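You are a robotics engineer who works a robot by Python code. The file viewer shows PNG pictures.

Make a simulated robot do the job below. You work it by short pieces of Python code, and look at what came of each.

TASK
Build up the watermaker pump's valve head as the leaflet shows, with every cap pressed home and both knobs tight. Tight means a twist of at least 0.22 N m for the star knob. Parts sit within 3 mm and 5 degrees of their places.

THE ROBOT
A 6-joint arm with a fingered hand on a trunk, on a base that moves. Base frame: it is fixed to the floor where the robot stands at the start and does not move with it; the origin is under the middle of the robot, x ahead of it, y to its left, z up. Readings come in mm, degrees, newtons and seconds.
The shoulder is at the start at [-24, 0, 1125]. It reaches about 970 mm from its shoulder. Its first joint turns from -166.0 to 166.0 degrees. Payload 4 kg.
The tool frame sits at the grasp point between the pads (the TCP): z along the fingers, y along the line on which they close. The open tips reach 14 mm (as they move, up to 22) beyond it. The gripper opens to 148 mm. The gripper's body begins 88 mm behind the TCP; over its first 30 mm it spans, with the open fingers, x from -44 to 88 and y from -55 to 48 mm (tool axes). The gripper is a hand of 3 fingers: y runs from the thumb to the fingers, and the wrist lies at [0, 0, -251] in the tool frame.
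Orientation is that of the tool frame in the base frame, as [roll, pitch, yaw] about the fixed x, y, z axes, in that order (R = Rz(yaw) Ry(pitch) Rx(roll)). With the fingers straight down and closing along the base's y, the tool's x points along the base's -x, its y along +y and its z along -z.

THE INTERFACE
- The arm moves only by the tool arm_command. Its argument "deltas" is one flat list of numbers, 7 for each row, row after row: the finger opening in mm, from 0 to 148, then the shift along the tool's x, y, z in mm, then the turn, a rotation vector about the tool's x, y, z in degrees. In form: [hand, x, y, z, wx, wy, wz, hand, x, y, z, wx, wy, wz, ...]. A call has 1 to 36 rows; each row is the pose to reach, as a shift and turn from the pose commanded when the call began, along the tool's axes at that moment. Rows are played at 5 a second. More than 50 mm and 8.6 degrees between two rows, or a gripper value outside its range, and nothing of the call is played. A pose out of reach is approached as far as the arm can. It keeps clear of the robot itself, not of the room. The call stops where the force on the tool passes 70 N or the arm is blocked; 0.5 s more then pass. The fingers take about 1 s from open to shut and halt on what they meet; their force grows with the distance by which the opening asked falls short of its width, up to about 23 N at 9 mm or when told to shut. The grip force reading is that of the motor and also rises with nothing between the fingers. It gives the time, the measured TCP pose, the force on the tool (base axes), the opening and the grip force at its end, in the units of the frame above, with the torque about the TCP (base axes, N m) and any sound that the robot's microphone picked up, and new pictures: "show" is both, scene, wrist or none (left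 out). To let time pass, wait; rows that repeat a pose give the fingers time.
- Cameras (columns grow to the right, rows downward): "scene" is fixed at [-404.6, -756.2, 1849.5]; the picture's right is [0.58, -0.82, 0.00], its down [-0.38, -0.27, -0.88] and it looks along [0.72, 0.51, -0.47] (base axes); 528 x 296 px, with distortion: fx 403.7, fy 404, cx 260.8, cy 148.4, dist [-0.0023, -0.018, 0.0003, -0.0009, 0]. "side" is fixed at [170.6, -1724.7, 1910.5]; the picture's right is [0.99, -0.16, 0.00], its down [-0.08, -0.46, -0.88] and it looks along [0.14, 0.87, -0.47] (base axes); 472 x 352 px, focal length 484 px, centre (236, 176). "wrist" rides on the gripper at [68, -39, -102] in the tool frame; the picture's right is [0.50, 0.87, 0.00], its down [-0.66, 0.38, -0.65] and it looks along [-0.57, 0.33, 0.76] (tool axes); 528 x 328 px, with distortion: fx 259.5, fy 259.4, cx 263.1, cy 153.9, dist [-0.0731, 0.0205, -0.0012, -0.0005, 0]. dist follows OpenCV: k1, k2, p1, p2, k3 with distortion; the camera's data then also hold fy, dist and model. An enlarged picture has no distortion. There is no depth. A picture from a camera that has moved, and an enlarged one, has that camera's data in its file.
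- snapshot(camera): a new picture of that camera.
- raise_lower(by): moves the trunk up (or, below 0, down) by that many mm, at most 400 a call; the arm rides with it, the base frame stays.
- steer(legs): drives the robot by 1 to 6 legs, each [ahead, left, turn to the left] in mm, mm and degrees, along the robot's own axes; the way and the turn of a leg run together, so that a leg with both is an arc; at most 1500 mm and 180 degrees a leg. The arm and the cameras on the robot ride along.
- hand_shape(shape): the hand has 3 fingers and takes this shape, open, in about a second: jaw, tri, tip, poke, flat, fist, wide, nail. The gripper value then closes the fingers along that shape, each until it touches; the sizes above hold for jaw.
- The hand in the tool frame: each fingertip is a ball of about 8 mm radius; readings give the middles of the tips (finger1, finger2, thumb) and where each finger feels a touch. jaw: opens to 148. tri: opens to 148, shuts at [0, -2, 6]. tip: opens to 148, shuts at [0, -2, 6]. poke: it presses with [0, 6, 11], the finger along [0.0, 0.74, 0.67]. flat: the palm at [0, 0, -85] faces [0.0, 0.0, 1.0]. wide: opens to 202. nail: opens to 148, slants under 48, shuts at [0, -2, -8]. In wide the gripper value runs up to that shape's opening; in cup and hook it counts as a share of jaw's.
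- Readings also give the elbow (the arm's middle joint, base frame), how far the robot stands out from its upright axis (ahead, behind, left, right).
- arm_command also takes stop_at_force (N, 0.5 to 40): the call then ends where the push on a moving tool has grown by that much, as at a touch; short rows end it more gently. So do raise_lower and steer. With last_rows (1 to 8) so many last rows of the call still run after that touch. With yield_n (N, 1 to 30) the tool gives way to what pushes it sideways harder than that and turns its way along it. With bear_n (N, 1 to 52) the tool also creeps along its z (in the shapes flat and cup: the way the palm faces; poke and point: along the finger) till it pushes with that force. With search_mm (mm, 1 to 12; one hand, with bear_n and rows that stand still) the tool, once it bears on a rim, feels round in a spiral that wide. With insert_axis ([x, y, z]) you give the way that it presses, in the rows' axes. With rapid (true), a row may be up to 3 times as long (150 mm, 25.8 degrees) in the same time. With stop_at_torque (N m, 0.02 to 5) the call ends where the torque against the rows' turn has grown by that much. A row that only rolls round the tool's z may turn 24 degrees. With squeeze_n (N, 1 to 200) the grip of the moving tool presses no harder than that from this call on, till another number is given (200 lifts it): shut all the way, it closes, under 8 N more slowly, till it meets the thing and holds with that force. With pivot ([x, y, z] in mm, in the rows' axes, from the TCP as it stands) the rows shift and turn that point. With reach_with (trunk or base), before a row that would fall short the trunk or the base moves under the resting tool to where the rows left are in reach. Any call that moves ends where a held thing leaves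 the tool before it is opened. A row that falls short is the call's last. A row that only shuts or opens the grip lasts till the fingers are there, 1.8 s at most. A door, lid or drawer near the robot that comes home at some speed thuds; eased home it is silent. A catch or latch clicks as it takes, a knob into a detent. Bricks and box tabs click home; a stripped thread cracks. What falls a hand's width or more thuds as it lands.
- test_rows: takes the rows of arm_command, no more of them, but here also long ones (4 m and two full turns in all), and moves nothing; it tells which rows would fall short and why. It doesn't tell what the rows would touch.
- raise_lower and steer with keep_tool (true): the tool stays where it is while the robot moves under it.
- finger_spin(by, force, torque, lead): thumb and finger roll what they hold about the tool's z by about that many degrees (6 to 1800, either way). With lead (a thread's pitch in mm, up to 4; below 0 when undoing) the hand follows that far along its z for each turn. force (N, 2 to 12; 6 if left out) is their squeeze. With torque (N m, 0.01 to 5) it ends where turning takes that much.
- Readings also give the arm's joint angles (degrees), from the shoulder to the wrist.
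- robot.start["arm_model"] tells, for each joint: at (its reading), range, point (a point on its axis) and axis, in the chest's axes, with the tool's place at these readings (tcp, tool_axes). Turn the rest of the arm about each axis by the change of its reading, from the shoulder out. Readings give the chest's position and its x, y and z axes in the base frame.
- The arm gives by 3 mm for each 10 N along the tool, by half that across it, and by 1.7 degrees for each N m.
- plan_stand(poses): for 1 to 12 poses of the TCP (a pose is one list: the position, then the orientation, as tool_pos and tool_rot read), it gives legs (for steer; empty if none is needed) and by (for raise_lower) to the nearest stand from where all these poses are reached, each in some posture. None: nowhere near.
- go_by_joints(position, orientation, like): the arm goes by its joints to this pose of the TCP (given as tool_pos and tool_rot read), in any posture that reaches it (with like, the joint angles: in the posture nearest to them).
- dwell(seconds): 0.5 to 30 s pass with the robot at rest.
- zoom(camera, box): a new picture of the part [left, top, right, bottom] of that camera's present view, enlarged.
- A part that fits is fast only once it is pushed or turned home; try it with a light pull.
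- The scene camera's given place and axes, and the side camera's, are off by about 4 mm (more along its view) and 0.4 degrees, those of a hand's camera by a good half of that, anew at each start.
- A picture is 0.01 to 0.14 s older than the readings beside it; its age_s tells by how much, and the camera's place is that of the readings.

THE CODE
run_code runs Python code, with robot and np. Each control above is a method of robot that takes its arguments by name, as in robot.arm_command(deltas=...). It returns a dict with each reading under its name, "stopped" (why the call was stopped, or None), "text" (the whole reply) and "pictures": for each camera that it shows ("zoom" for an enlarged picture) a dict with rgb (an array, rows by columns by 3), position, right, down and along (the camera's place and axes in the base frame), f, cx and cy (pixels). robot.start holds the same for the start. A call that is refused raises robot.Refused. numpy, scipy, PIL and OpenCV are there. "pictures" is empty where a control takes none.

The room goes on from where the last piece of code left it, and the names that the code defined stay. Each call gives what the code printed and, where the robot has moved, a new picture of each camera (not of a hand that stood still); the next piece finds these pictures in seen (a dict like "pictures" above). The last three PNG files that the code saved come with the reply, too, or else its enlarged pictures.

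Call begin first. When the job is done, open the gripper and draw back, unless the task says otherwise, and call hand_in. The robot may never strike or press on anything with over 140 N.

Request:
begin()

```text
The code runs in /workdir/runs/start0.
time_s: 0.0
tool_pos: [326.0, -115.7, 1126.0]
tool_rot: [-180.0, -0.1, 180.0]
ft_force: [0.3, -0.5, 0.7]
moment: [0.0, -0.01, -0.01]
opening: 148.1
grip_force: 0.0
shape: jaw
fingertips: [[70.8, 41.0, 6.4], [-71.6, 41.1, 5.9], [-0.3, -82.2, 6.1]]
joint angles: [20.2, -6.4, 0.0, 116.1, 2.9, 63.1, -111.3]
elbow: [21.3, -1.1, 1498.7]
trunk travel left (down, up): [-275.0, 42.0]
robot x, y, heading: [1.3, 1.7, -0.2]
stands out: [408.0, 278.0, 353.0, 260.0]
chest position: [-53.5, -0.9, 1129.9]
chest axes: [[0.9912, 0.0, -0.1322], [0.0, 1.0, 0.0], [0.1322, 0.0, 0.9912]]
at 0 s; pictures: scene, wrist, side
```

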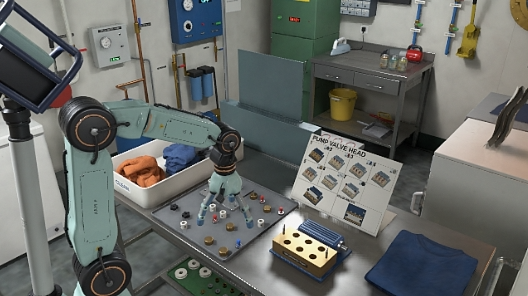

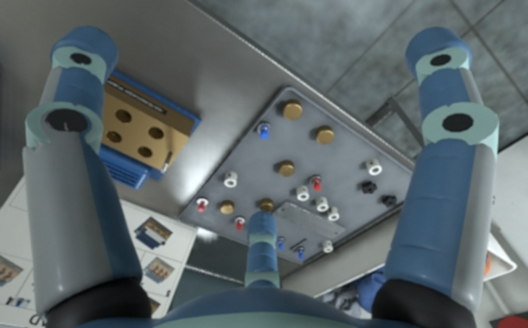

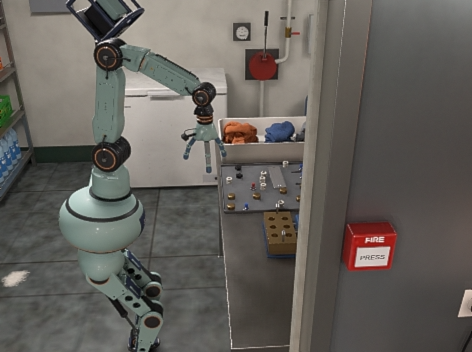

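```python
print({k:v for k,v in robot.start.items() if k not in('pictures','text')})
from PIL import Image
def sv(p,name):
    Image.fromarray(np.asarray(p['rgb']).astype(np.uint8)).save(name)
r=robot.zoom(camera='scene',box=[285,125,410,240]); sv(r['pictures']['zoom'],'a.png'); print({k:v for k,v in r['pictures']['zoom'].items() if k!='rgb'}, r['pictures']['zoom']['rgb'].shape)
r=robot.zoom(camera='scene',box=[150,170,300,265]); sv(r['pictures']['zoom'],'b.png')
r=robot.zoom(camera='scene',box=[260,210,360,290]); sv(r['pictures']['zoom'],'c.png')
```

```text
{'stopped': None, 'time_s': 0.0, 'tool_pos': [326.0, -115.7, 1126.0], 'tool_rot': [-180.0, -0.1, 180.0], 'ft_force': [0.3, -0.5, 0.7], 'moment': [0.0, -0.01, -0.01], 'opening': 148.1, 'grip_force': 0.0, 'shape': 'jaw', 'fingertips': [[70.8, 41.0, 6.4], [-71.6, 41.1, 5.9], [-0.3, -82.2, 6.1]], 'joint angles': [20.2, -6.4, 0.0, 116.1, 2.9, 63.1, -111.3], 'elbow': [21.3, -1.1, 1498.7], 'trunk travel left (down, up)': [-275.0, 42.0], 'robot x, y, heading': [1.3, 1.7, -0.2], 'stands out': [408.0, 278.0, 353.0, 260.0], 'chest position': [-53.5, -0.9, 1129.9], 'chest axes': [[0.9912, 0.0, -0.1322], [0.0, 1.0, 0.0], [0.1322, 0.0, 0.9912]], 'arm_model': {'at': [20.17, -6.37, 0.0, 116.12, 2.93, 63.13, -111.32], 'range': [[-164.0, 164.0], [-84.0, 118.0], [0.0, 0.0], [2.0, 147.0], [-164.0, 164.0], [-115.0, 115.0], [-172.0, 172.0]], 'point': [[30.0, 0.0, -167.5], [30.0, 0.0, 0.0], [18.3, 4.3, 111.6], [26.5, 1.3, 376.3], [136.2, -39.0, 374.7], [343.9, -115.3, 295.3], [353.1, -115.3, 225.9]], 'axis': [[0.0, 0.0, -1.0], [0.3447, 0.9387, 0.0], [0.0, 0.0, 0.0], [0.3447, 0.9387, 0.0], [0.8835, -0.3244, -0.3379], [0.3605, 0.9315, 0.0481], [0.1324, 0.0, -0.9912]], 'slides': [False, False, False, False, False, False, False], 'tcp': [377.0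, -115.3, 46.8], 'tool_axes': [[-0.9912, 0.0001, -0.1324], [0.0001, 1.0, 0.0], [0.1324, 0.0, -0.9912]]}}
{'position': array([-404.6, -756.2, 1849.5]), 'right': array([ 0.5751, -0.8181,  0.    ]), 'down': array([-0.3813, -0.268 , -0.8848]), 'along': array([ 0.7238,  0.5088, -0.4661]), 'f': 1038.8, 'cx': 40.5, 'cy': 60.2, 'age_s': 0.028} (296, 528, 3)
at 0 s; pictures: a.png, b.png, c.png
```

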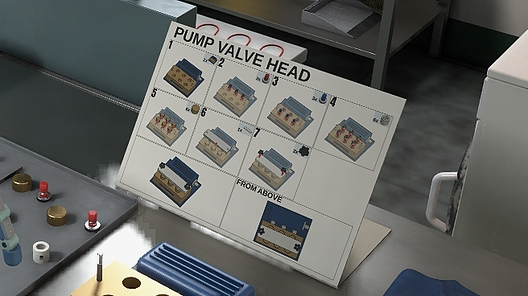

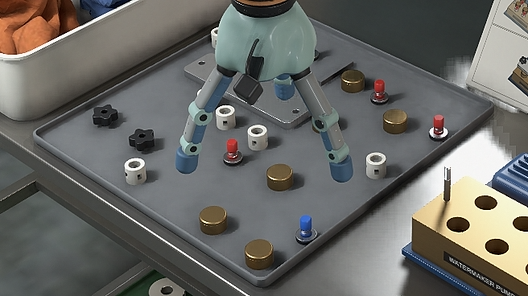

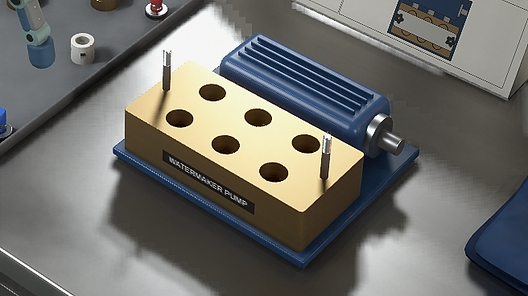

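```python
def zm(cam,box,name,up=2):
    r=robot.zoom(camera=cam,box=box); p=r['pictures']['zoom']
    im=Image.fromarray(np.asarray(p['rgb']).astype(np.uint8))
    if up!=1: im=im.resize((im.width*up,im.height*up),Image.LANCZOS)
    im.save(name); return p
zm('scene',[300,135,356,180],'a.png')
zm('scene',[345,148,405,195],'b.png')
zm('scene',[298,178,378,232],'c.png')
```

```text
at 0 s; pictures: a.png, b.png, c.png
```

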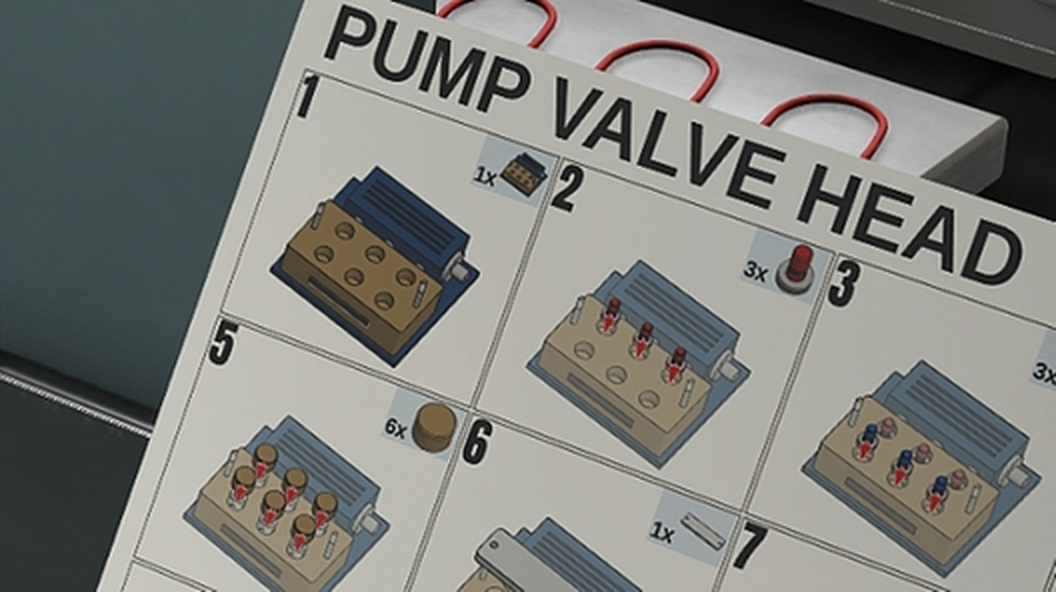

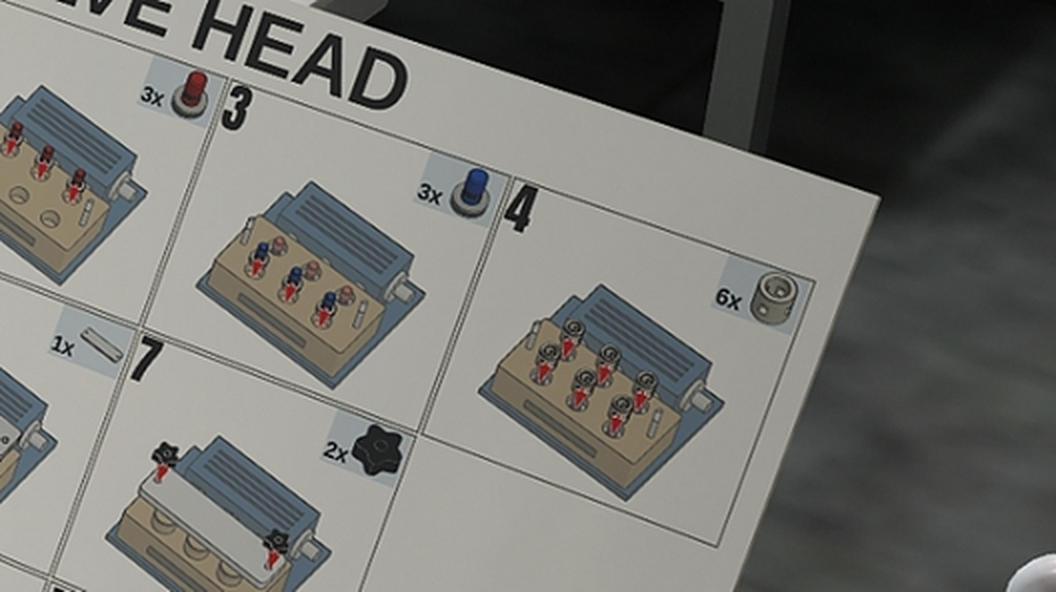

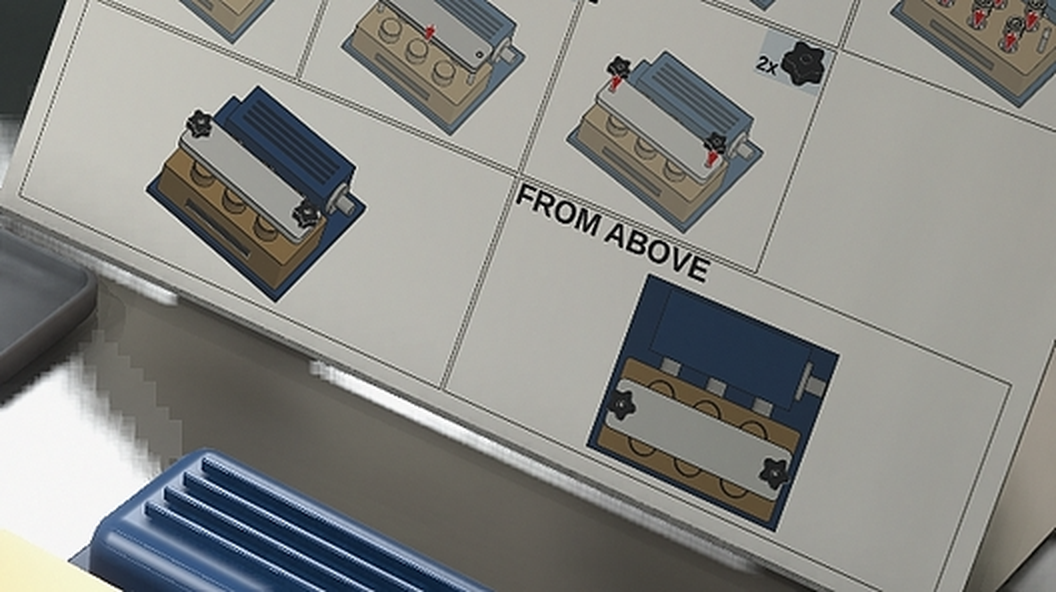

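```python
zm('scene',[300,152,348,186],'a.png')
zm('wrist',[170,80,420,270],'b.png')
zm('side',[210,150,310,270],'c.png')
```

```text
at 0 s; pictures: a.png, b.png, c.png
```

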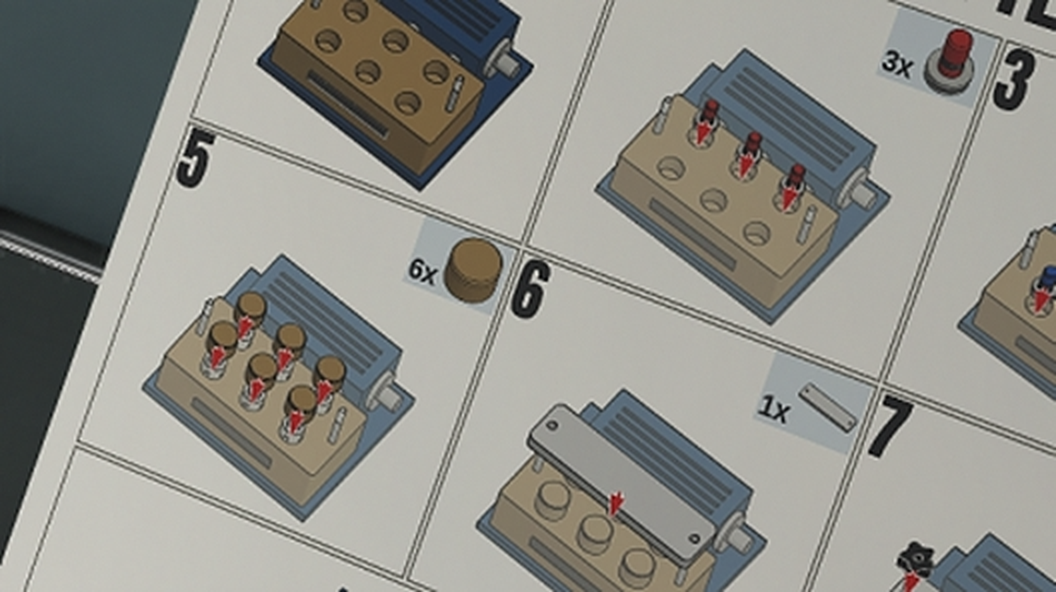

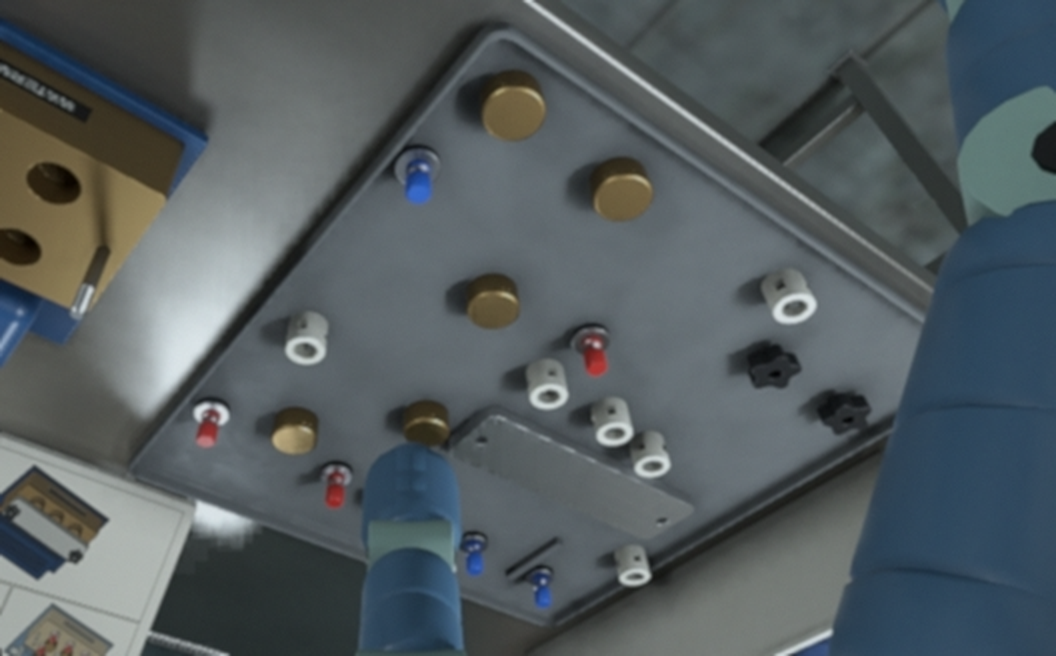

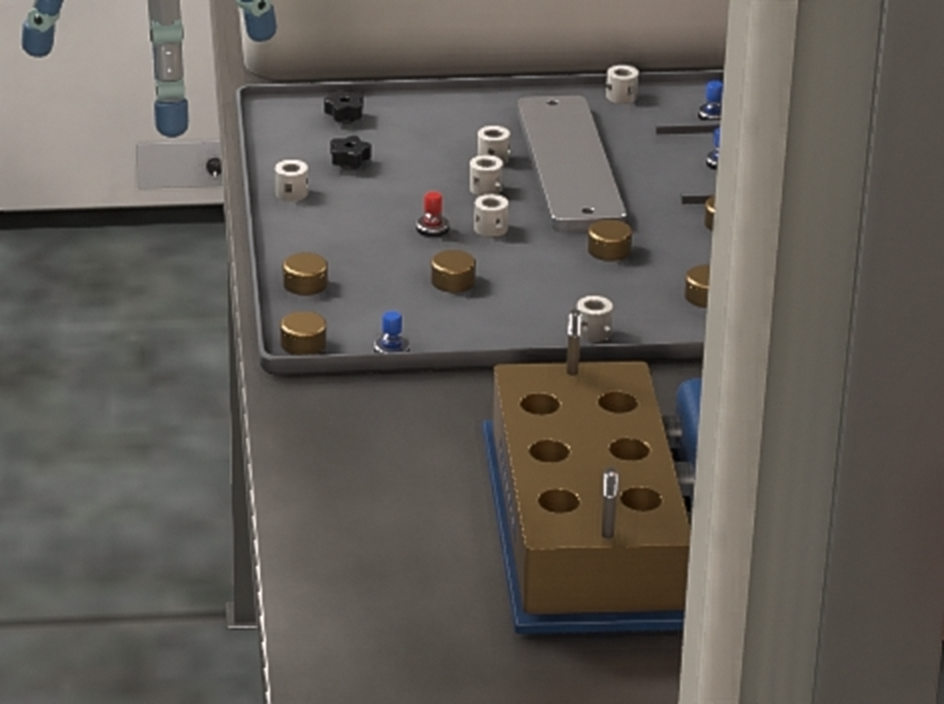

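```python
import cv2
from scipy.spatial.transform import Rotation as Rot
np.set_printoptions(precision=2,suppress=True,linewidth=160)
def camK(p):
    return np.array([[p['f'],0,p['cx']],[0,p.get('fy',p['f']),p['cy']],[0,0,1.]])
def camR(p):
    M=np.array([p['right'],p['down'],p['along']],float).T
    u,s,vt=np.linalg.svd(M); return u@vt
def ray(p,u,v):
    if p.get('dist') is not None:
        xy=cv2.undistortPoints(np.array([[[u,v]]],float),camK(p),np.array(p['dist'],float))[0,0]
    else: xy=[(u-p['cx'])/p['f'],(v-p['cy'])/p.get('fy',p['f'])]
    d=camR(p)@np.array([xy[0],xy[1],1.]); return np.array(p['position'],float),d/np.linalg.norm(d)
def proj(p,X):
    X=np.atleast_2d(np.array(X,float)); c=(X-np.array(p['position']))@camR(p)
    d=np.array(p['dist'],float) if p.get('dist') is not None else np.zeros(5)
    return cv2.projectPoints(c,np.zeros(3),np.zeros(3),camK(p),d)[0][:,0]
def onz(p,u,v,z):
    o,d=ray(p,u,v); return o+d*(z-o[2])/d[2]
def tri(rays):
    A=np.zeros((3,3));b=np.zeros(3)
    for o,d in rays:
        P=np.eye(3)-np.outer(d,d);A+=P;b+=P@o
    X=np.linalg.solve(A,b)
    return X,[round(float(np.linalg.norm(np.cross(X-o,d))),2) for o,d in rays]
pS=zm('scene',[260,210,360,290],'a.png'); pD=zm('side',[210,150,310,270],'b.png'); pT=zm('scene',[150,170,300,265],'c.png')
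def h(u): return (u+0.5)/2-0.5
def r2(p,u,v): return ray(p,h(u),h(v))
for n,a,b in [('bl',(424,185),(617,402)),('bm',(514,234),(629,449)),('br',(612,287),(641,499)),('fl',(359,237),(540,403)),('fm',(450,289),(549,450)),('fr',(547,344),(558,500)),('studL',(333,102),(574,314)),('studR',(656,272),(611,474))]:
    print(n,tri([r2(pS,*a),r2(pD,*b)]))
for n,a,b in [('cap',(517,498),(303,325)),('cap2',(425,432),(305,265)),('blue',(611,438),(392,316)),('cage',(270,330),(291,167)),('knob',(283,272),(350,146))]:
    print(n,tri([r2(pT,*a),r2(pD,*b)]))
print({k:v for k,v in robot.start['pictures']['wrist'].items() if k!='rgb'})
```

```text
bl (array([ 610.52, -198.68,  888.98]), [0.95, 0.95])
bm (array([ 604.89, -252.24,  888.2 ]), [0.68, 0.68])
br (array([ 597.99, -308.48,  888.82]), [0.59, 0.59])
fl (array([ 559.72, -192.65,  889.37]), [1.22, 1.22])
fm (array([ 553.26, -246.81,  889.12]), [0.97, 0.97])
fr (array([ 546.22, -302.15,  889.47]), [0.64, 0.64])
studL (array([ 589.62, -157.65,  934.58]), [0.66, 0.66])
studR (array([ 568.46, -342.41,  935.  ]), [0.57, 0.57])
cap (array([431.12,  -3.26, 849.03]), [0.42, 0.42])
cap2 (array([444.94,  79.59, 848.95]), [1.43, 1.43])
blue (array([491.47, -25.42, 863.13]), [1.17, 1.17])
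cage (array([454.89, 216.92, 857.5 ]), [2.07, 2.07])
knob (array([509.46, 260.19, 849.5 ]), [1.58, 1.58])
{'position': array([ 258.5, -154.8, 1228.1]), 'right': array([-0.5 ,  0.87,  0.  ]), 'down': array([0.66, 0.38, 0.65]), 'along': array([ 0.57,  0.33, -0.76]), 'f': 259.5, 'cx': 263.1, 'cy': 153.9, 'fy': 259.4, 'dist': array([-0.07,  0.02, -0.  , -0.  ,  0.  ]), 'model': 'radial', 'age_s': 0.042}
at 0 s; pictures: a.png, b.png, c.png
```

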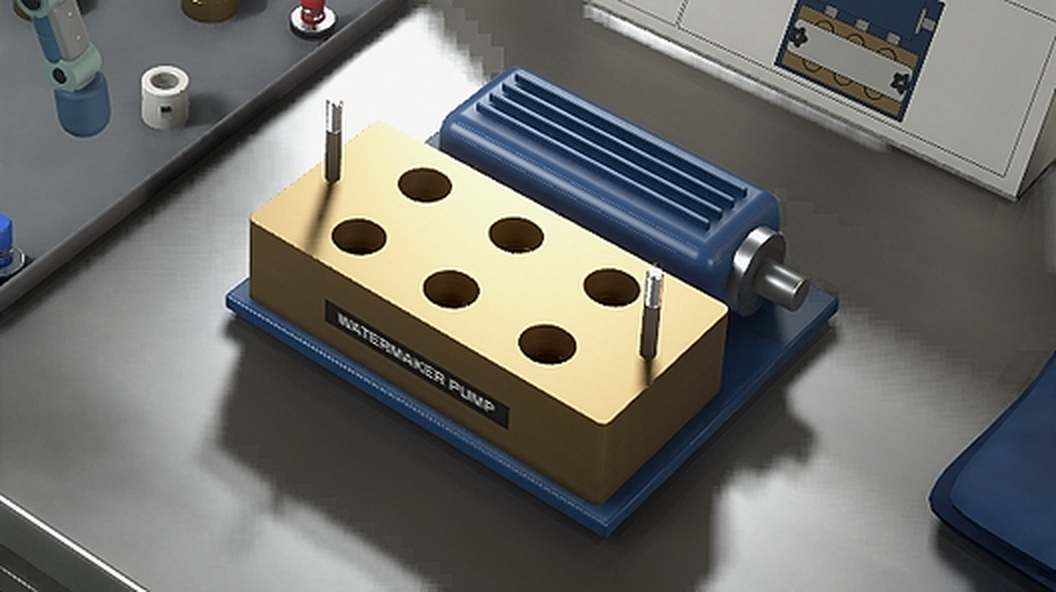

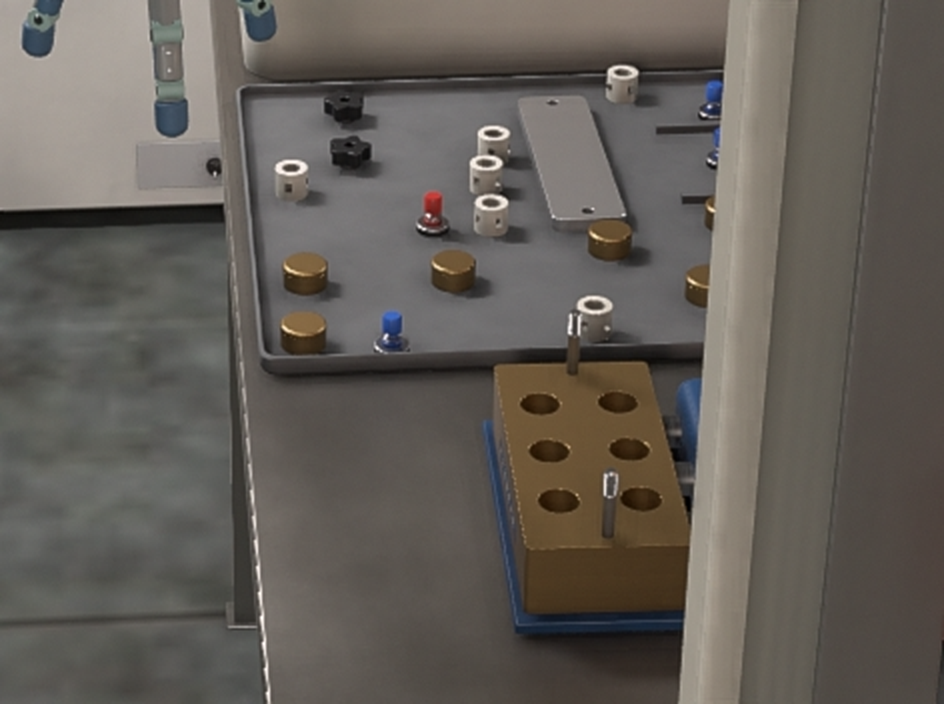

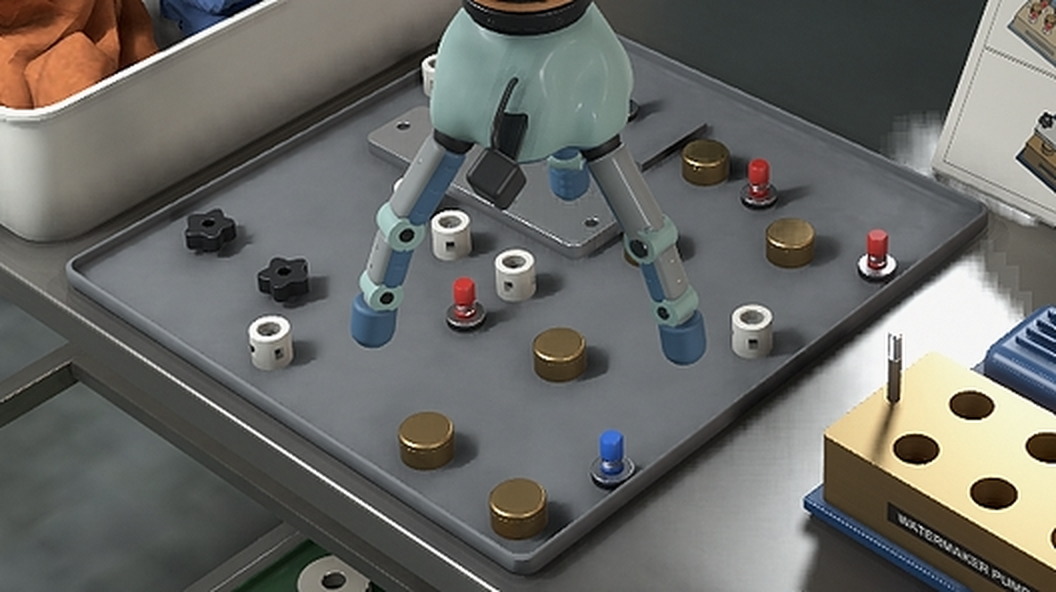

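```python
pW=zm('wrist',[170,80,420,270],'a.png')
parts0={'capA':(514,112,849),'capB':(622,196,849),'capC':(493,306,849),'capD':(426,427,849),'capE':(294,437,849),
'blue1':(418,192,863),'blue2':(475,566,863),'blue3':(543,600,863),'red1':(596,365,863),'red2':(207,438,863),'red3':(334,500,863),
'cage1':(793,307,857),'cage2':(306,349,857),'cage3':(548,395,857),'cage4':(614,432,857),'cage5':(652,464,857),'cage6':(634,575,857),'knob1':(774,370,850),'knob2':(846,415,850),'plh1':(481,441,840),'plh2':(661,520,840)}
for k,(u,v,z) in parts0.items(): print(k,onz(pW,h(u),h(v),z))
print(robot.start['text'])
for poses in ([[780,250,850,180,0,180],[545,-342,890,180,0,180],[431,-3,850,180,0,180],[610,-310,960,180,0,180]],):
    print(robot.plan_stand(poses=poses))
```

```text
capA [434.82   5.49 849.  ]
capB [449.48  86.93 849.  ]
capC [555.16  71.94 849.  ]
capD [677.67  96.41 849.  ]
capE [734.13  20.93 849.  ]
blue1 [493.88 -16.69 863.  ]
blue2 [798.03 213.15 863.  ]
blue3 [816.25 293.68 863.  ]
red1 [555.23 148.19 863.  ]
red2 [747.22 -36.7  863.  ]
red3 [770.7   71.87 863.  ]
cage1 [459.88 223.66 857.  ]
cage2 [638.86 -13.8  857.  ]
cage3 [599.47 143.9  857.  ]
cage4 [608.87 206.55 857.  ]
cage5 [624.55 253.6  857.  ]
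cage6 [752.89 342.43 857.  ]
knob1 [511.57 263.09 850.  ]
knob2 [520.75 340.36 850.  ]
plh1 [681.71 145.5  840.  ]
plh2 [696.67 328.36 840.  ]
time_s: 0.0
tool_pos: [326.0, -115.7, 1126.0]
tool_rot: [-180.0, -0.1, 180.0]
ft_force: [0.3, -0.5, 0.7]
moment: [0.0, -0.01, -0.01]
opening: 148.1
grip_force: 0.0
shape: jaw
fingertips: [[70.8, 41.0, 6.4], [-71.6, 41.1, 5.9], [-0.3, -82.2, 6.1]]
joint angles: [20.2, -6.4, 0.0, 116.1, 2.9, 63.1, -111.3]
elbow: [21.3, -1.1, 1498.7]
trunk travel left (down, up): [-275.0, 42.0]
robot x, y, heading: [1.3, 1.7, -0.2]
stands out: [408.0, 278.0, 353.0, 260.0]
chest position: [-53.5, -0.9, 1129.9]
chest axes: [[0.9912, 0.0, -0.1322], [0.0, 1.0, 0.0], [0.1322, 0.0, 0.9912]]
{'stopped': None, 'text': 'legs: [[225.0, 0.0, 0.0]]\nby: -200.0', 'legs': [[225.0, 0.0, 0.0]], 'by': -200.0, 'pictures': {}}
at 0 s; pictures: scene, wrist, side, a.png
```

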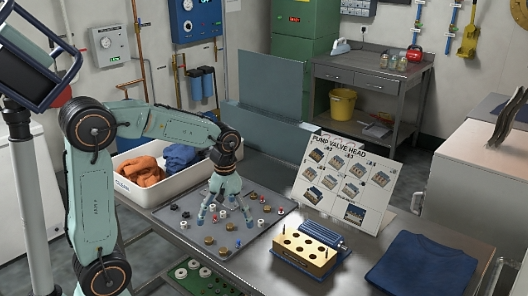

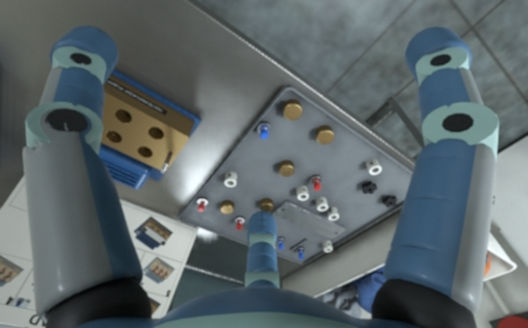

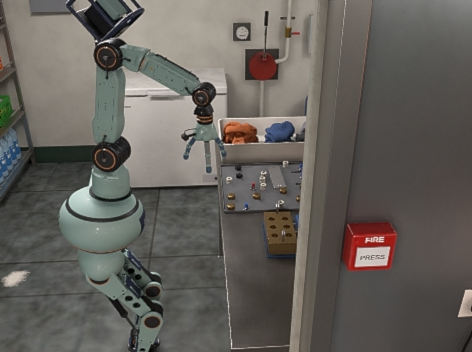

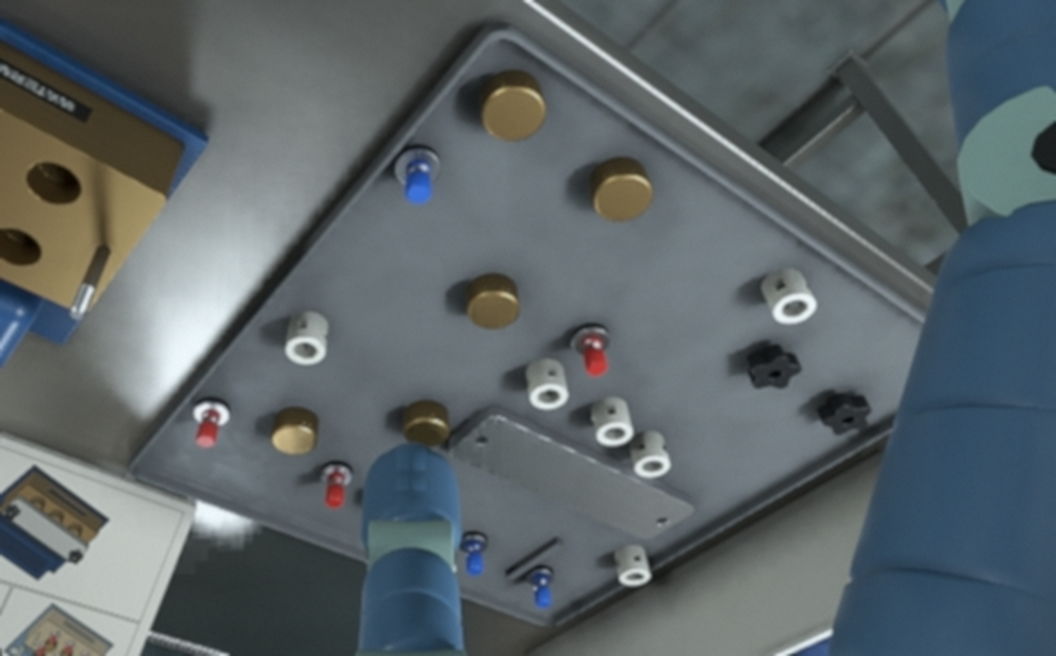

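```python
pB=zm('side',[40,130,260,352],'a.png')
pC=zm('scene',[40,130,330,296],'b.png')
for yaw in (180,120,90,-120,-90):
  print(yaw,robot.plan_stand(poses=[[816,294,850,180,0,yaw],[753,342,850,180,0,yaw],[545,-342,890,180,0,yaw],[431,-3,850,180,0,yaw],[610,-310,960,180,0,yaw]])['text'].replace('\n',' '))
```

```text
180 legs: [[225.0, 150.0, 0.0], [0.0, 0.0, -15.0]] by: 0.0
120 legs: [[225.0, 150.0, 0.0], [0.0, 0.0, -15.0]] by: 0.0
90 legs: [[225.0, 150.0, 0.0], [0.0, 0.0, -15.0]] by: 0.0
-120 legs: [[225.0, 150.0, 0.0], [0.0, 0.0, -15.0]] by: 0.0
-90 legs: [[225.0, 150.0, 0.0], [0.0, 0.0, -15.0]] by: 0.0
at 0 s; pictures: scene, wrist, side, a.png, b.png
```

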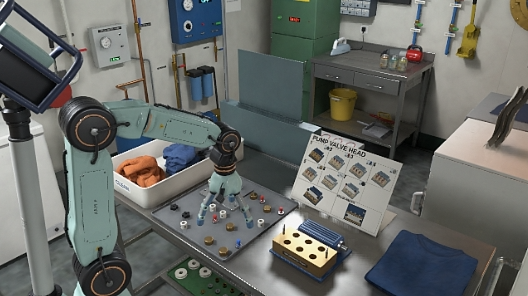

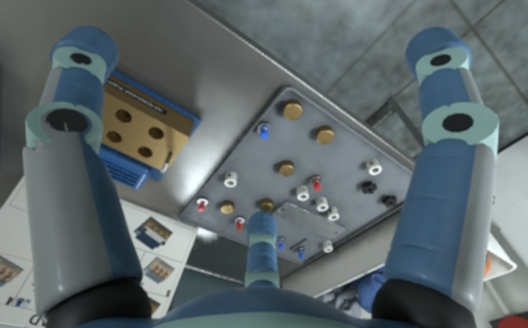

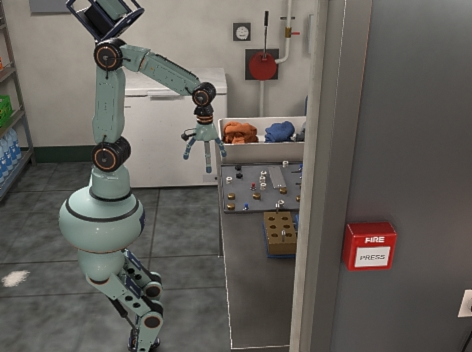

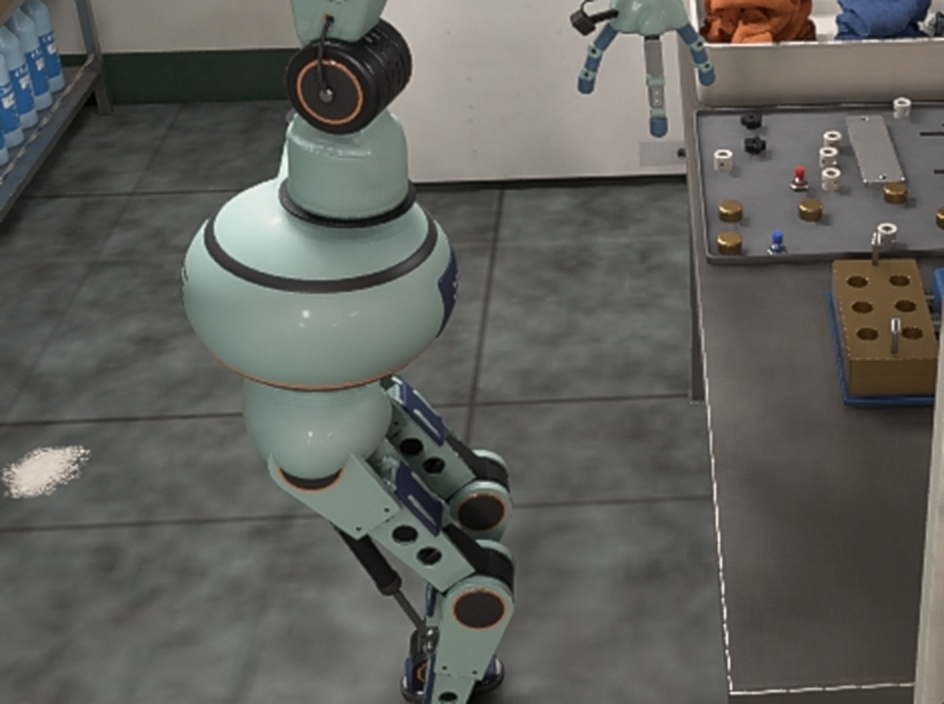

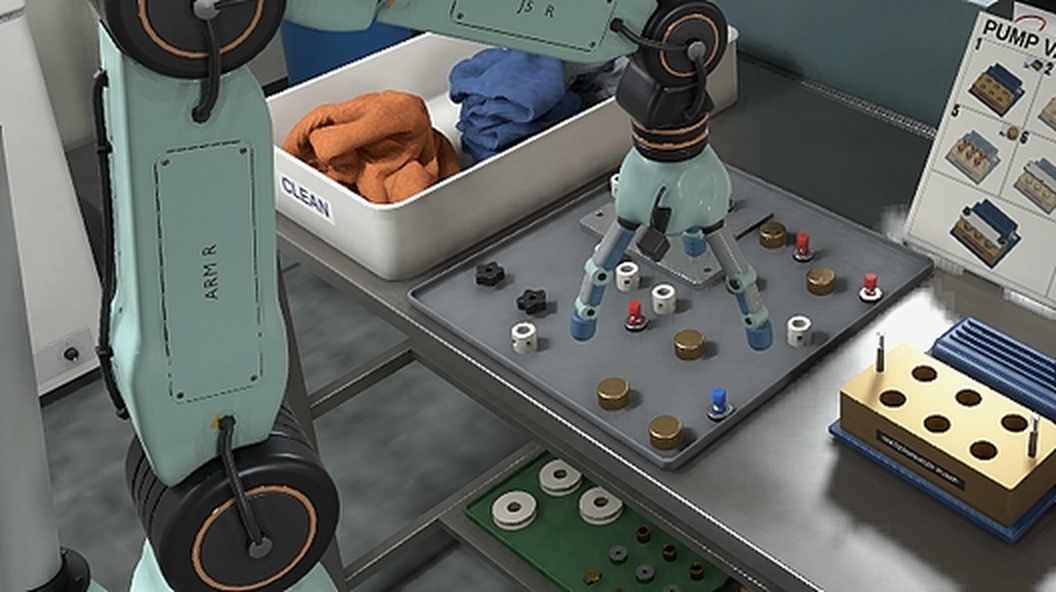

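```python
for uv in [(731,693),(705,380),(688,130)]: print('edge side',onz(pB,h(uv[0]),h(uv[1]),830))
for uv in [(822,590),(600,455),(420,325),(280,232)]: print('edge scene',onz(pC,h(uv[0]),h(uv[1]),830))
def ony(p,u,v,y):
    o,d=ray(p,u,v); return o+d*(y-o[1])/d[1]
print('belly',ony(pB,h(458),h(280),0),ony(pB,h(183),h(290),0))
print('knee R',ony(pB,h(514),h(605),-100),'knee L',ony(pB,h(511),h(505),100))
print('foot',ony(pB,h(505),h(680),100))
print('leg foot',onz(pB,h(697),h(401),0))
for z in (150,200,250,300,400):
    print(z,[onz(pC,h(u),h(v),z) for u,v in [(440,520),(520,590),(345,575),(315,400),(410,355)]])
```

```text
edge side [ 317.65 -746.06  830.  ]
edge side [ 359.31 -279.13  830.  ]
edge side [421.85 356.87 830.  ]
edge scene [ 363.35 -241.74  830.  ]
edge scene [377.2   37.77 830.  ]
edge scene [416.04 345.77 830.  ]
edge scene [442.47 630.79 830.  ]
belly [ 72.96   0.   820.55] [-268.84    0.    841.18]
knee R [ 108.96 -100.    342.03] knee L [110.97 100.   350.21]
foot [ 75.86 100.    -9.82]
leg foot [478.48 763.93   0.  ]
150 [array([643.53, 676.25, 150.  ]), array([615.23, 471.77, 150.  ]), array([483.33, 709.57, 150.  ]), array([ 712.79, 1070.35,  150.  ]), array([ 892.63, 1028.37,  150.  ])]
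200 [array([612.69, 634.11, 200.  ]), array([585.22, 435.64, 200.  ]), array([457.21, 666.45, 200.  ]), array([ 679.91, 1016.61,  200.  ]), array([854.46, 975.86, 200.  ])]
250 [array([581.86, 591.97, 250.  ]), array([555.22, 399.51, 250.  ]), array([431.09, 623.32, 250.  ]), array([647.04, 962.87, 250.  ]), array([816.3 , 923.36, 250.  ])]
300 [array([551.02, 549.82, 300.  ]), array([525.22, 363.39, 300.  ]), array([404.96, 580.2 , 300.  ]), array([614.16, 909.13, 300.  ]), array([778.13, 870.86, 300.  ])]
400 [array([489.35, 465.54, 400.  ]), array([465.21, 291.13, 400.  ]), array([352.72, 493.95, 400.  ]), array([548.42, 801.66, 400.  ]), array([701.8 , 765.85, 400.  ])]
at 0 s; pictures: none, as the robot has not moved
```

```python
r=robot.steer(legs=[[195,110,0]]); print(r['text'])
```

```text
time_s: 2.0
tool_pos: [519.1, -7.4, 1126.1]
tool_rot: [-180.0, -0.1, -179.9]
ft_force: [-0.2, 0.2, 0.3]
moment: [-0.01, -0.02, 0.0]
opening: 148.1
grip_force: 0.1
shape: jaw
fingertips: [[70.8, 41.0, 6.4], [-71.6, 41.1, 5.9], [-0.3, -82.2, 6.1]]
joint angles: [20.2, -6.4, 0.0, 116.1, 2.9, 63.1, -111.3]
elbow: [212.8, 109.5, 1499.4]
trunk travel left (down, up): [-275.0, 42.0]
robot x, y, heading: [195.6, 108.9, 0.1]
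stands out: [409.0, 278.0, 354.0, 260.0]
chest position: [138.7, 108.3, 1128.9]
chest axes: [[0.9912, 0.0013, -0.1326], [-0.0014, 1.0, -0.0002], [0.1326, 0.0004, 0.9912]]
at 2 s; pictures: scene, wrist, side
```

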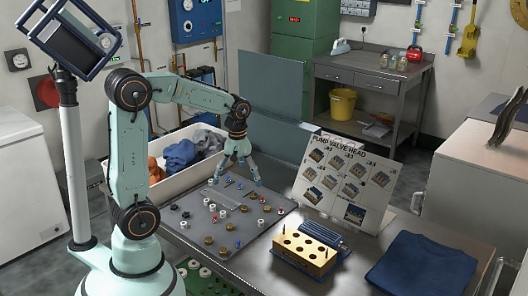

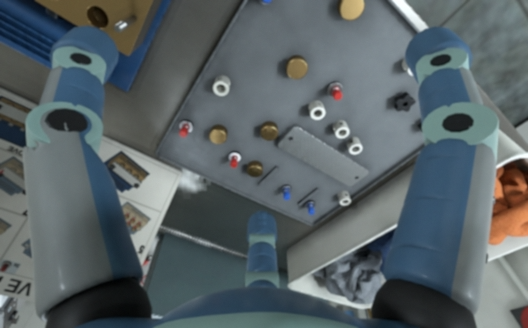

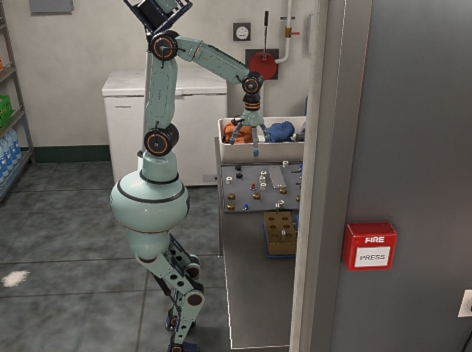

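```python
ST={'r':r,'hand':148.}
def Rof(rot): return Rot.from_euler('xyz',rot,degrees=True).as_matrix()
def Rdown(yaw): return Rof([180,0,yaw])
def upd(r):
    if 'tool_pos' in r: ST['r']=r
    return r
def pos(): return np.array(ST['r']['tool_pos'],float)
def rot(): return Rof(ST['r']['tool_rot'])
def brief(r=None):
    r=r or ST['r']
    print('t',r.get('time_s'),'pos',r['tool_pos'],'rot',r['tool_rot'],'F',r['ft_force'],'M',r['moment'],'open',r['opening'],'grip',r['grip_force'],'stopped',r['stopped'],{k:v for k,v in r.items() if k not in('text','pictures','time_s','tool_pos','tool_rot','ft_force','moment','opening','grip_force','stopped','shape','fingertips','joint angles','elbow','trunk travel left (down, up)','robot x, y, heading','stands out','chest position','chest axes')})
def cmd(rows,**kw):
    return upd(robot.arm_command(deltas=[float(x) for row in rows for x in row],**kw))
def mkrows(p,R=None,hand=None,step=35,astep=7,via=None,hold=0):
    p0,R0=pos(),rot(); R=R0 if R is None else R
    hand=ST['hand'] if hand is None else hand
    d=R0.T@(np.array(p,float)-p0); w=np.degrees(Rot.from_matrix(R0.T@R).as_rotvec())
    n=max(1,int(np.ceil(max(np.linalg.norm(d)/step,np.linalg.norm(w)/astep))))
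    # smooth start and end
    if n>=3:
        wt=np.ones(n+2); wt[0]=wt[-1]=0.35; wt[1]=wt[-2]=0.7; s=np.cumsum(wt)/wt.sum()
    else: s=np.arange(1,n+1)/n
    rows=[[hand,*(d*k),*(w*k)] for k in s]
    return rows+[rows[-1]]*hold
def move(p,yaw=None,hand=None,R=None,step=35,astep=7,fine=False,hold=0,**kw):
    if R is None and yaw is not None: R=Rdown(yaw)
    if hand is not None: ST['hand']=hand
    rows=mkrows(p,R,hand,step,astep,hold=hold)
    assert len(rows)<=36,len(rows)
    r=cmd(rows,**kw)
    if r['stopped']: print('STOPPED:',r['stopped'])
    if fine and not r['stopped']:
        for i in range(2):
            e=np.linalg.norm(np.array(p)-pos()); ea=0 if R is None else np.degrees(np.linalg.norm(Rot.from_matrix(rot().T@R).as_rotvec()))
            if e<0.25 and ea<0.25: break
            r=cmd(mkrows(p,R,hand,step,astep,hold=1))
    return r
def test(p,yaw):
    rows=mkrows(p,Rdown(yaw),step=45,astep=8)
    return robot.test_rows(deltas=[float(x) for row in rows for x in row])['text']
print(test([540,-230,1020],90))
r=move([540,-230,1020],90,fine=True); print(r['text'])
```

```text
every row is in reach
fingertips at the last pose, as now bent (base frame): [[581.0, -159.0, 1014.0], [581.0, -301.0, 1014.0], [458.0, -230.0, 1014.0]]
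time_s: 6.5
tool_pos: [540.4, -228.4, 1019.7]
tool_rot: [179.9, -0.2, 90.0]
ft_force: [-0.8, 0.7, 0.0]
moment: [-0.02, -0.04, 0.02]
opening: 148.1
grip_force: 0.1
shape: jaw
fingertips: [[70.8, 41.0, 6.4], [-71.6, 41.1, 5.9], [-0.3, -82.2, 6.1]]
joint angles: [44.3, 20.9, 0.0, 99.7, 6.9, 54.2, -48.0]
elbow: [333.0, -12.9, 1443.8]
joints allow a turn about the tool's z of: [220.0, -120.0]
trunk travel left (down, up): [-275.0, 42.0]
robot x, y, heading: [196.0, 109.1, 0.1]
stands out: [404.0, 278.0, 353.0, 421.0]
chest position: [138.6, 108.2, 1128.8]
chest axes: [[0.9912, 0.0014, -0.1322], [-0.0014, 1.0, 0.0], [0.1322, 0.0002, 0.9912]]
at 7 s; pictures: scene, wrist, side
```

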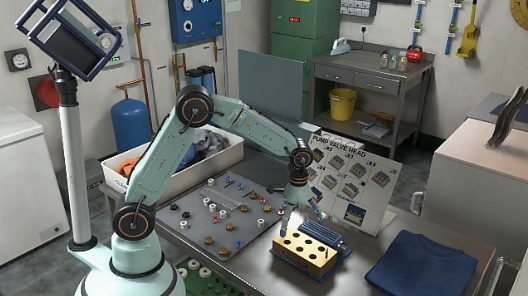

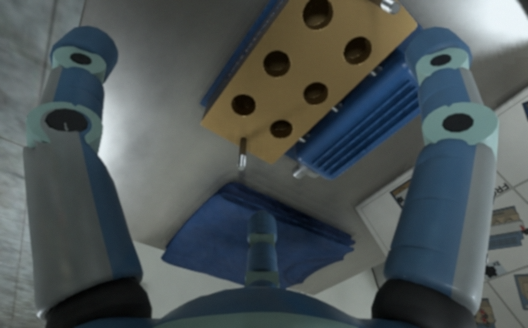

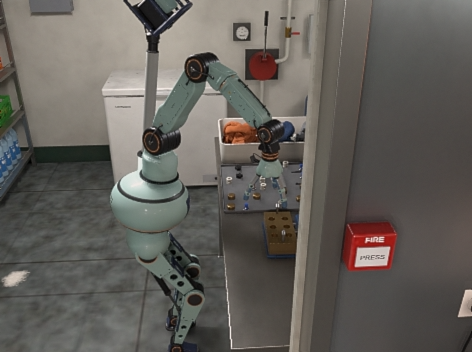

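```python
brief()
for d in ([0,0,0],[0,0,0],[-1,0,0],[-1,0,0],[-1,0,0],[1,0,0],[1,0,0],[1,0,0],[0,1,0],[0,-1,0],[0,0,1],[0,0,-1]):
    r=cmd([[148,*d,0,0,0]]*2); print(d,r['time_s'],r['tool_pos'],r['tool_rot'],r['joint angles'],r['robot x, y, heading'],r['chest position'])
```

```text
t 6.5 pos [540.4, -228.4, 1019.7] rot [179.9, -0.2, 90.0] F [-0.8, 0.7, 0.0] M [-0.02, -0.04, 0.02] open 148.1 grip 0.1 stopped None {"joints allow a turn about the tool's z of": [220.0, -120.0]}
[0, 0, 0] 7.0 [540.4, -228.4, 1019.7] [179.8, -0.2, 90.0] [44.3, 20.9, 0.0, 99.7, 6.9, 54.1, -48.0] [196.0, 109.1, 0.1] [138.6, 108.2, 1128.8]
[0, 0, 0] 7.5 [540.4, -228.4, 1019.7] [179.8, -0.2, 90.0] [44.3, 20.9, 0.0, 99.7, 6.9, 54.1, -48.0] [196.0, 109.1, 0.1] [138.6, 108.2, 1128.8]
[-1, 0, 0] 8.3 [539.7, -231.3, 1019.6] [179.8, -0.2, 90.0] [44.4, 21.0, 0.0, 99.6, 6.9, 54.2, -48.1] [196.0, 109.1, 0.1] [138.6, 108.2, 1128.8]
[-1, 0, 0] 8.8 [540.9, -232.0, 1019.1] [179.9, -0.2, 90.0] [44.4, 21.2, 0.0, 99.4, 6.9, 54.2, -48.1] [196.0, 109.1, 0.1] [138.6, 108.2, 1128.8]
[-1, 0, 0] 9.3 [539.2, -232.1, 1020.1] [179.8, -0.2, 90.0] [44.5, 21.1, 0.0, 99.4, 6.9, 54.3, -48.2] [196.0, 109.1, 0.1] [138.5, 108.2, 1128.8]
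[1, 0, 0] 9.9 [538.6, -231.6, 1019.0] [179.8, -0.2, 90.0] [44.5, 21.0, 0.0, 99.6, 6.9, 54.2, -48.2] [196.0, 109.1, 0.1] [138.5, 108.2, 1128.8]
[1, 0, 0] 10.4 [539.4, -230.9, 1021.8] [179.8, -0.2, 90.0] [44.4, 21.0, 0.0, 99.6, 6.9, 54.2, -48.1] [196.0, 109.1, 0.1] [138.6, 108.2, 1128.8]
[1, 0, 0] 10.9 [539.4, -229.0, 1020.2] [179.8, -0.2, 90.0] [44.3, 20.8, 0.0, 99.8, 6.9, 54.1, -48.0] [196.0, 109.1, 0.1] [138.5, 108.3, 1128.8]
[0, 1, 0] 11.5 [541.3, -229.3, 1019.3] [179.8, -0.2, 90.0] [44.2, 20.9, 0.0, 99.7, 6.8, 54.2, -47.8] [196.0, 109.1, 0.1] [138.6, 108.2, 1128.8]
[0, -1, 0] 11.9 [540.5, -230.4, 1019.6] [179.8, -0.2, 90.0] [44.3, 20.9, 0.0, 99.8, 6.9, 54.0, -48.0] [196.0, 109.1, 0.1] [138.6, 108.2, 1128.8]
[0, 0, 1] 12.8 [540.5, -230.4, 1019.1] [179.8, -0.2, 90.0] [44.3, 21.0, 0.0, 99.9, 6.9, 53.9, -48.0] [196.0, 109.1, 0.1] [138.6, 108.2, 1128.8]
[0, 0, -1] 13.2 [539.7, -229.9, 1018.6] [179.8, -0.2, 90.0] [44.3, 20.9, 0.0, 99.8, 6.9, 54.1, -48.0] [196.0, 109.1, 0.1] [138.6, 108.2, 1128.8]
at 13 s; pictures: scene, wrist, side
```

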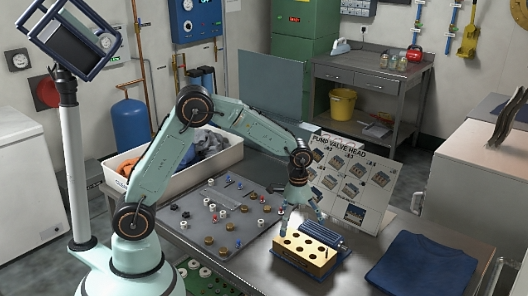

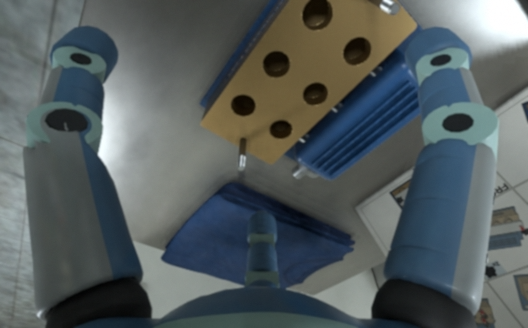

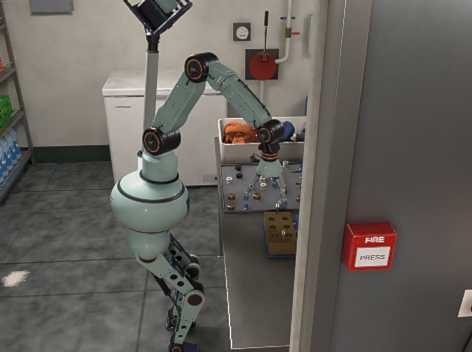

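```python
AM=robot.start['arm_model']
def fk(r):
    q=np.array(r['joint angles'])-np.array(AM['at'])
    p=np.array(AM['tcp'],float); R=np.array(AM['tool_axes'],float).T
    for i in range(6,-1,-1):
        a=np.array(AM['axis'][i],float)
        if np.linalg.norm(a)<.5: continue
        Q=Rot.from_rotvec(a/np.linalg.norm(a)*np.radians(q[i])).as_matrix(); c=np.array(AM['point'][i],float)
        p=c+Q@(p-c); R=Q@R
    C=np.array(r['chest axes'],float).T; u,s,vt=np.linalg.svd(C); C=u@vt
    u,s,vt=np.linalg.svd(C@R)
    return np.array(r['chest position'])+C@p, u@vt
print(fk(robot.start)[0],robot.start['tool_pos'],fk(ST['r'])[0],Rot.from_matrix(fk(ST['r'])[1]).as_euler('xyz',degrees=True))
CP={'p':np.array([540.0,-229.8,1019.7]),'R':Rof([179.83,-0.2,90.0])}
LOG=[]
def pos(): return CP['p'].copy()
def rot(): return CP['R'].copy()
def mpos(): return np.array(ST['r']['tool_pos'],float)
def cmd(rows,**kw):
    r=upd(robot.arm_command(deltas=[float(x) for row in rows for x in row],**kw))
    ST['hand']=rows[-1][0]
    special=r['stopped'] or any(k in kw for k in('bear_n','yield_n','search_mm'))
    if not special:
        l=np.array(rows[-1],float); CP['p']=CP['p']+CP['R']@l[1:4]; CP['R']=CP['R']@Rot.from_rotvec(np.radians(l[4:7])).as_matrix()
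    else: resync()
    LOG.append(dict(cp=pos(),cR=rot(),mp=mpos(),mR=Rof(r['tool_rot']),fp=fk(r)[0],fR=fk(r)[1],q=r['joint angles'],F=r['ft_force'],sp=bool(special)))
    return r
def resync():
    CP['p']=mpos(); CP['R']=Rof(ST['r']['tool_rot'])
def move(p,yaw=None,hand=None,R=None,step=35,astep=7,hold=1,**kw):
    if R is None and yaw is not None: R=Rdown(yaw)
    rows=mkrows(p,R,hand,step,astep,hold=hold)
    assert len(rows)<=36,len(rows)
    r=cmd(rows,**kw)
    if r['stopped']: print('STOPPED:',r['stopped'])
    return r
def chk():
    l=LOG[-1]; print('cmd',l['cp'],'meas-cmd',l['mp']-l['cp'],'fk-cmd',l['fp']-l['cp'],'rot m',np.degrees(Rot.from_matrix(l['mR']@l['cR'].T).as_rotvec()),'rot fk',np.degrees(Rot.from_matrix(l['fR']@l['cR'].T).as_rotvec()),'F',l['F'])
PICS={}
def wz(key,box,name=None,up=2):
    p=robot.zoom(camera='wrist',box=[int(round(b)) for b in box])['pictures']['zoom'] if box is not None else robot.snapshot(camera='wrist')['pictures']['wrist']
    p=dict(p); p['cp']=pos(); p['cR']=rot(); p['mp']=mpos(); p['mR']=Rof(ST['r']['tool_rot']); p['fp'],p['fR']=fk(ST['r'])
    PICS[key]=p
    if name:
        im=Image.fromarray(np.asarray(p['rgb']).astype(np.uint8)); im.resize((im.width*up,im.height*up),Image.LANCZOS).save(name)
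    return p
move([540,-200,1010],90); chk()
p=wz('b1',[180,0,440,200],'a.png')
print({k:v for k,v in p.items() if k!='rgb'})
np.set_printoptions(precision=4)
print(p['mR'].T@(p['position']-p['mp']),p['mR'].T@np.array([p['right'],p['down'],p['along']]).T)
np.set_printoptions(precision=2)
```

```text
[ 326.52 -116.57 1126.76] [326.0, -115.7, 1126.0] [ 539.46 -229.29 1018.93] [179.84  -0.25  89.98]
cmd [ 540. -200. 1010.] meas-cmd [ 0.  -0.8 -1.6] fk-cmd [-0.05 -0.13 -1.4 ] rot m [-0.1  0.2 -0. ] rot fk [-0.06  0.29 -0.01] F [-0.6, -0.1, -0.5]
{'position': array([ 501.7, -132.3, 1112. ]), 'right': array([ 0.87,  0.5 , -0.01]), 'down': array([ 0.38, -0.65,  0.65]), 'along': array([ 0.32, -0.57, -0.76]), 'f': 407.0, 'cx': 185.1, 'cy': 253.2, 'age_s': 0.026, 'cp': array([ 540., -200., 1010.]), 'cR': array([[ 0.,  1.,  0.],
       [ 1., -0., -0.],
       [ 0.,  0., -1.]]), 'mp': array([ 540. , -200.8, 1008.4]), 'mR': array([[ 0.,  1., -0.],
       [ 1., -0., -0.],
       [-0., -0., -1.]]), 'fp': array([ 539.95, -200.13, 1008.6 ]), 'fR': array([[ 0.  ,  1.  , -0.01],
       [ 1.  , -0.  , -0.  ],
       [-0.  , -0.01, -1.  ]])}
[  68.3191  -38.6618 -103.5851] [[ 0.4995 -0.6551 -0.5668]
 [ 0.8664  0.3787  0.3256]
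 [ 0.0013 -0.6537  0.7568]]
at 14 s; pictures: scene, wrist, side, a.png
```

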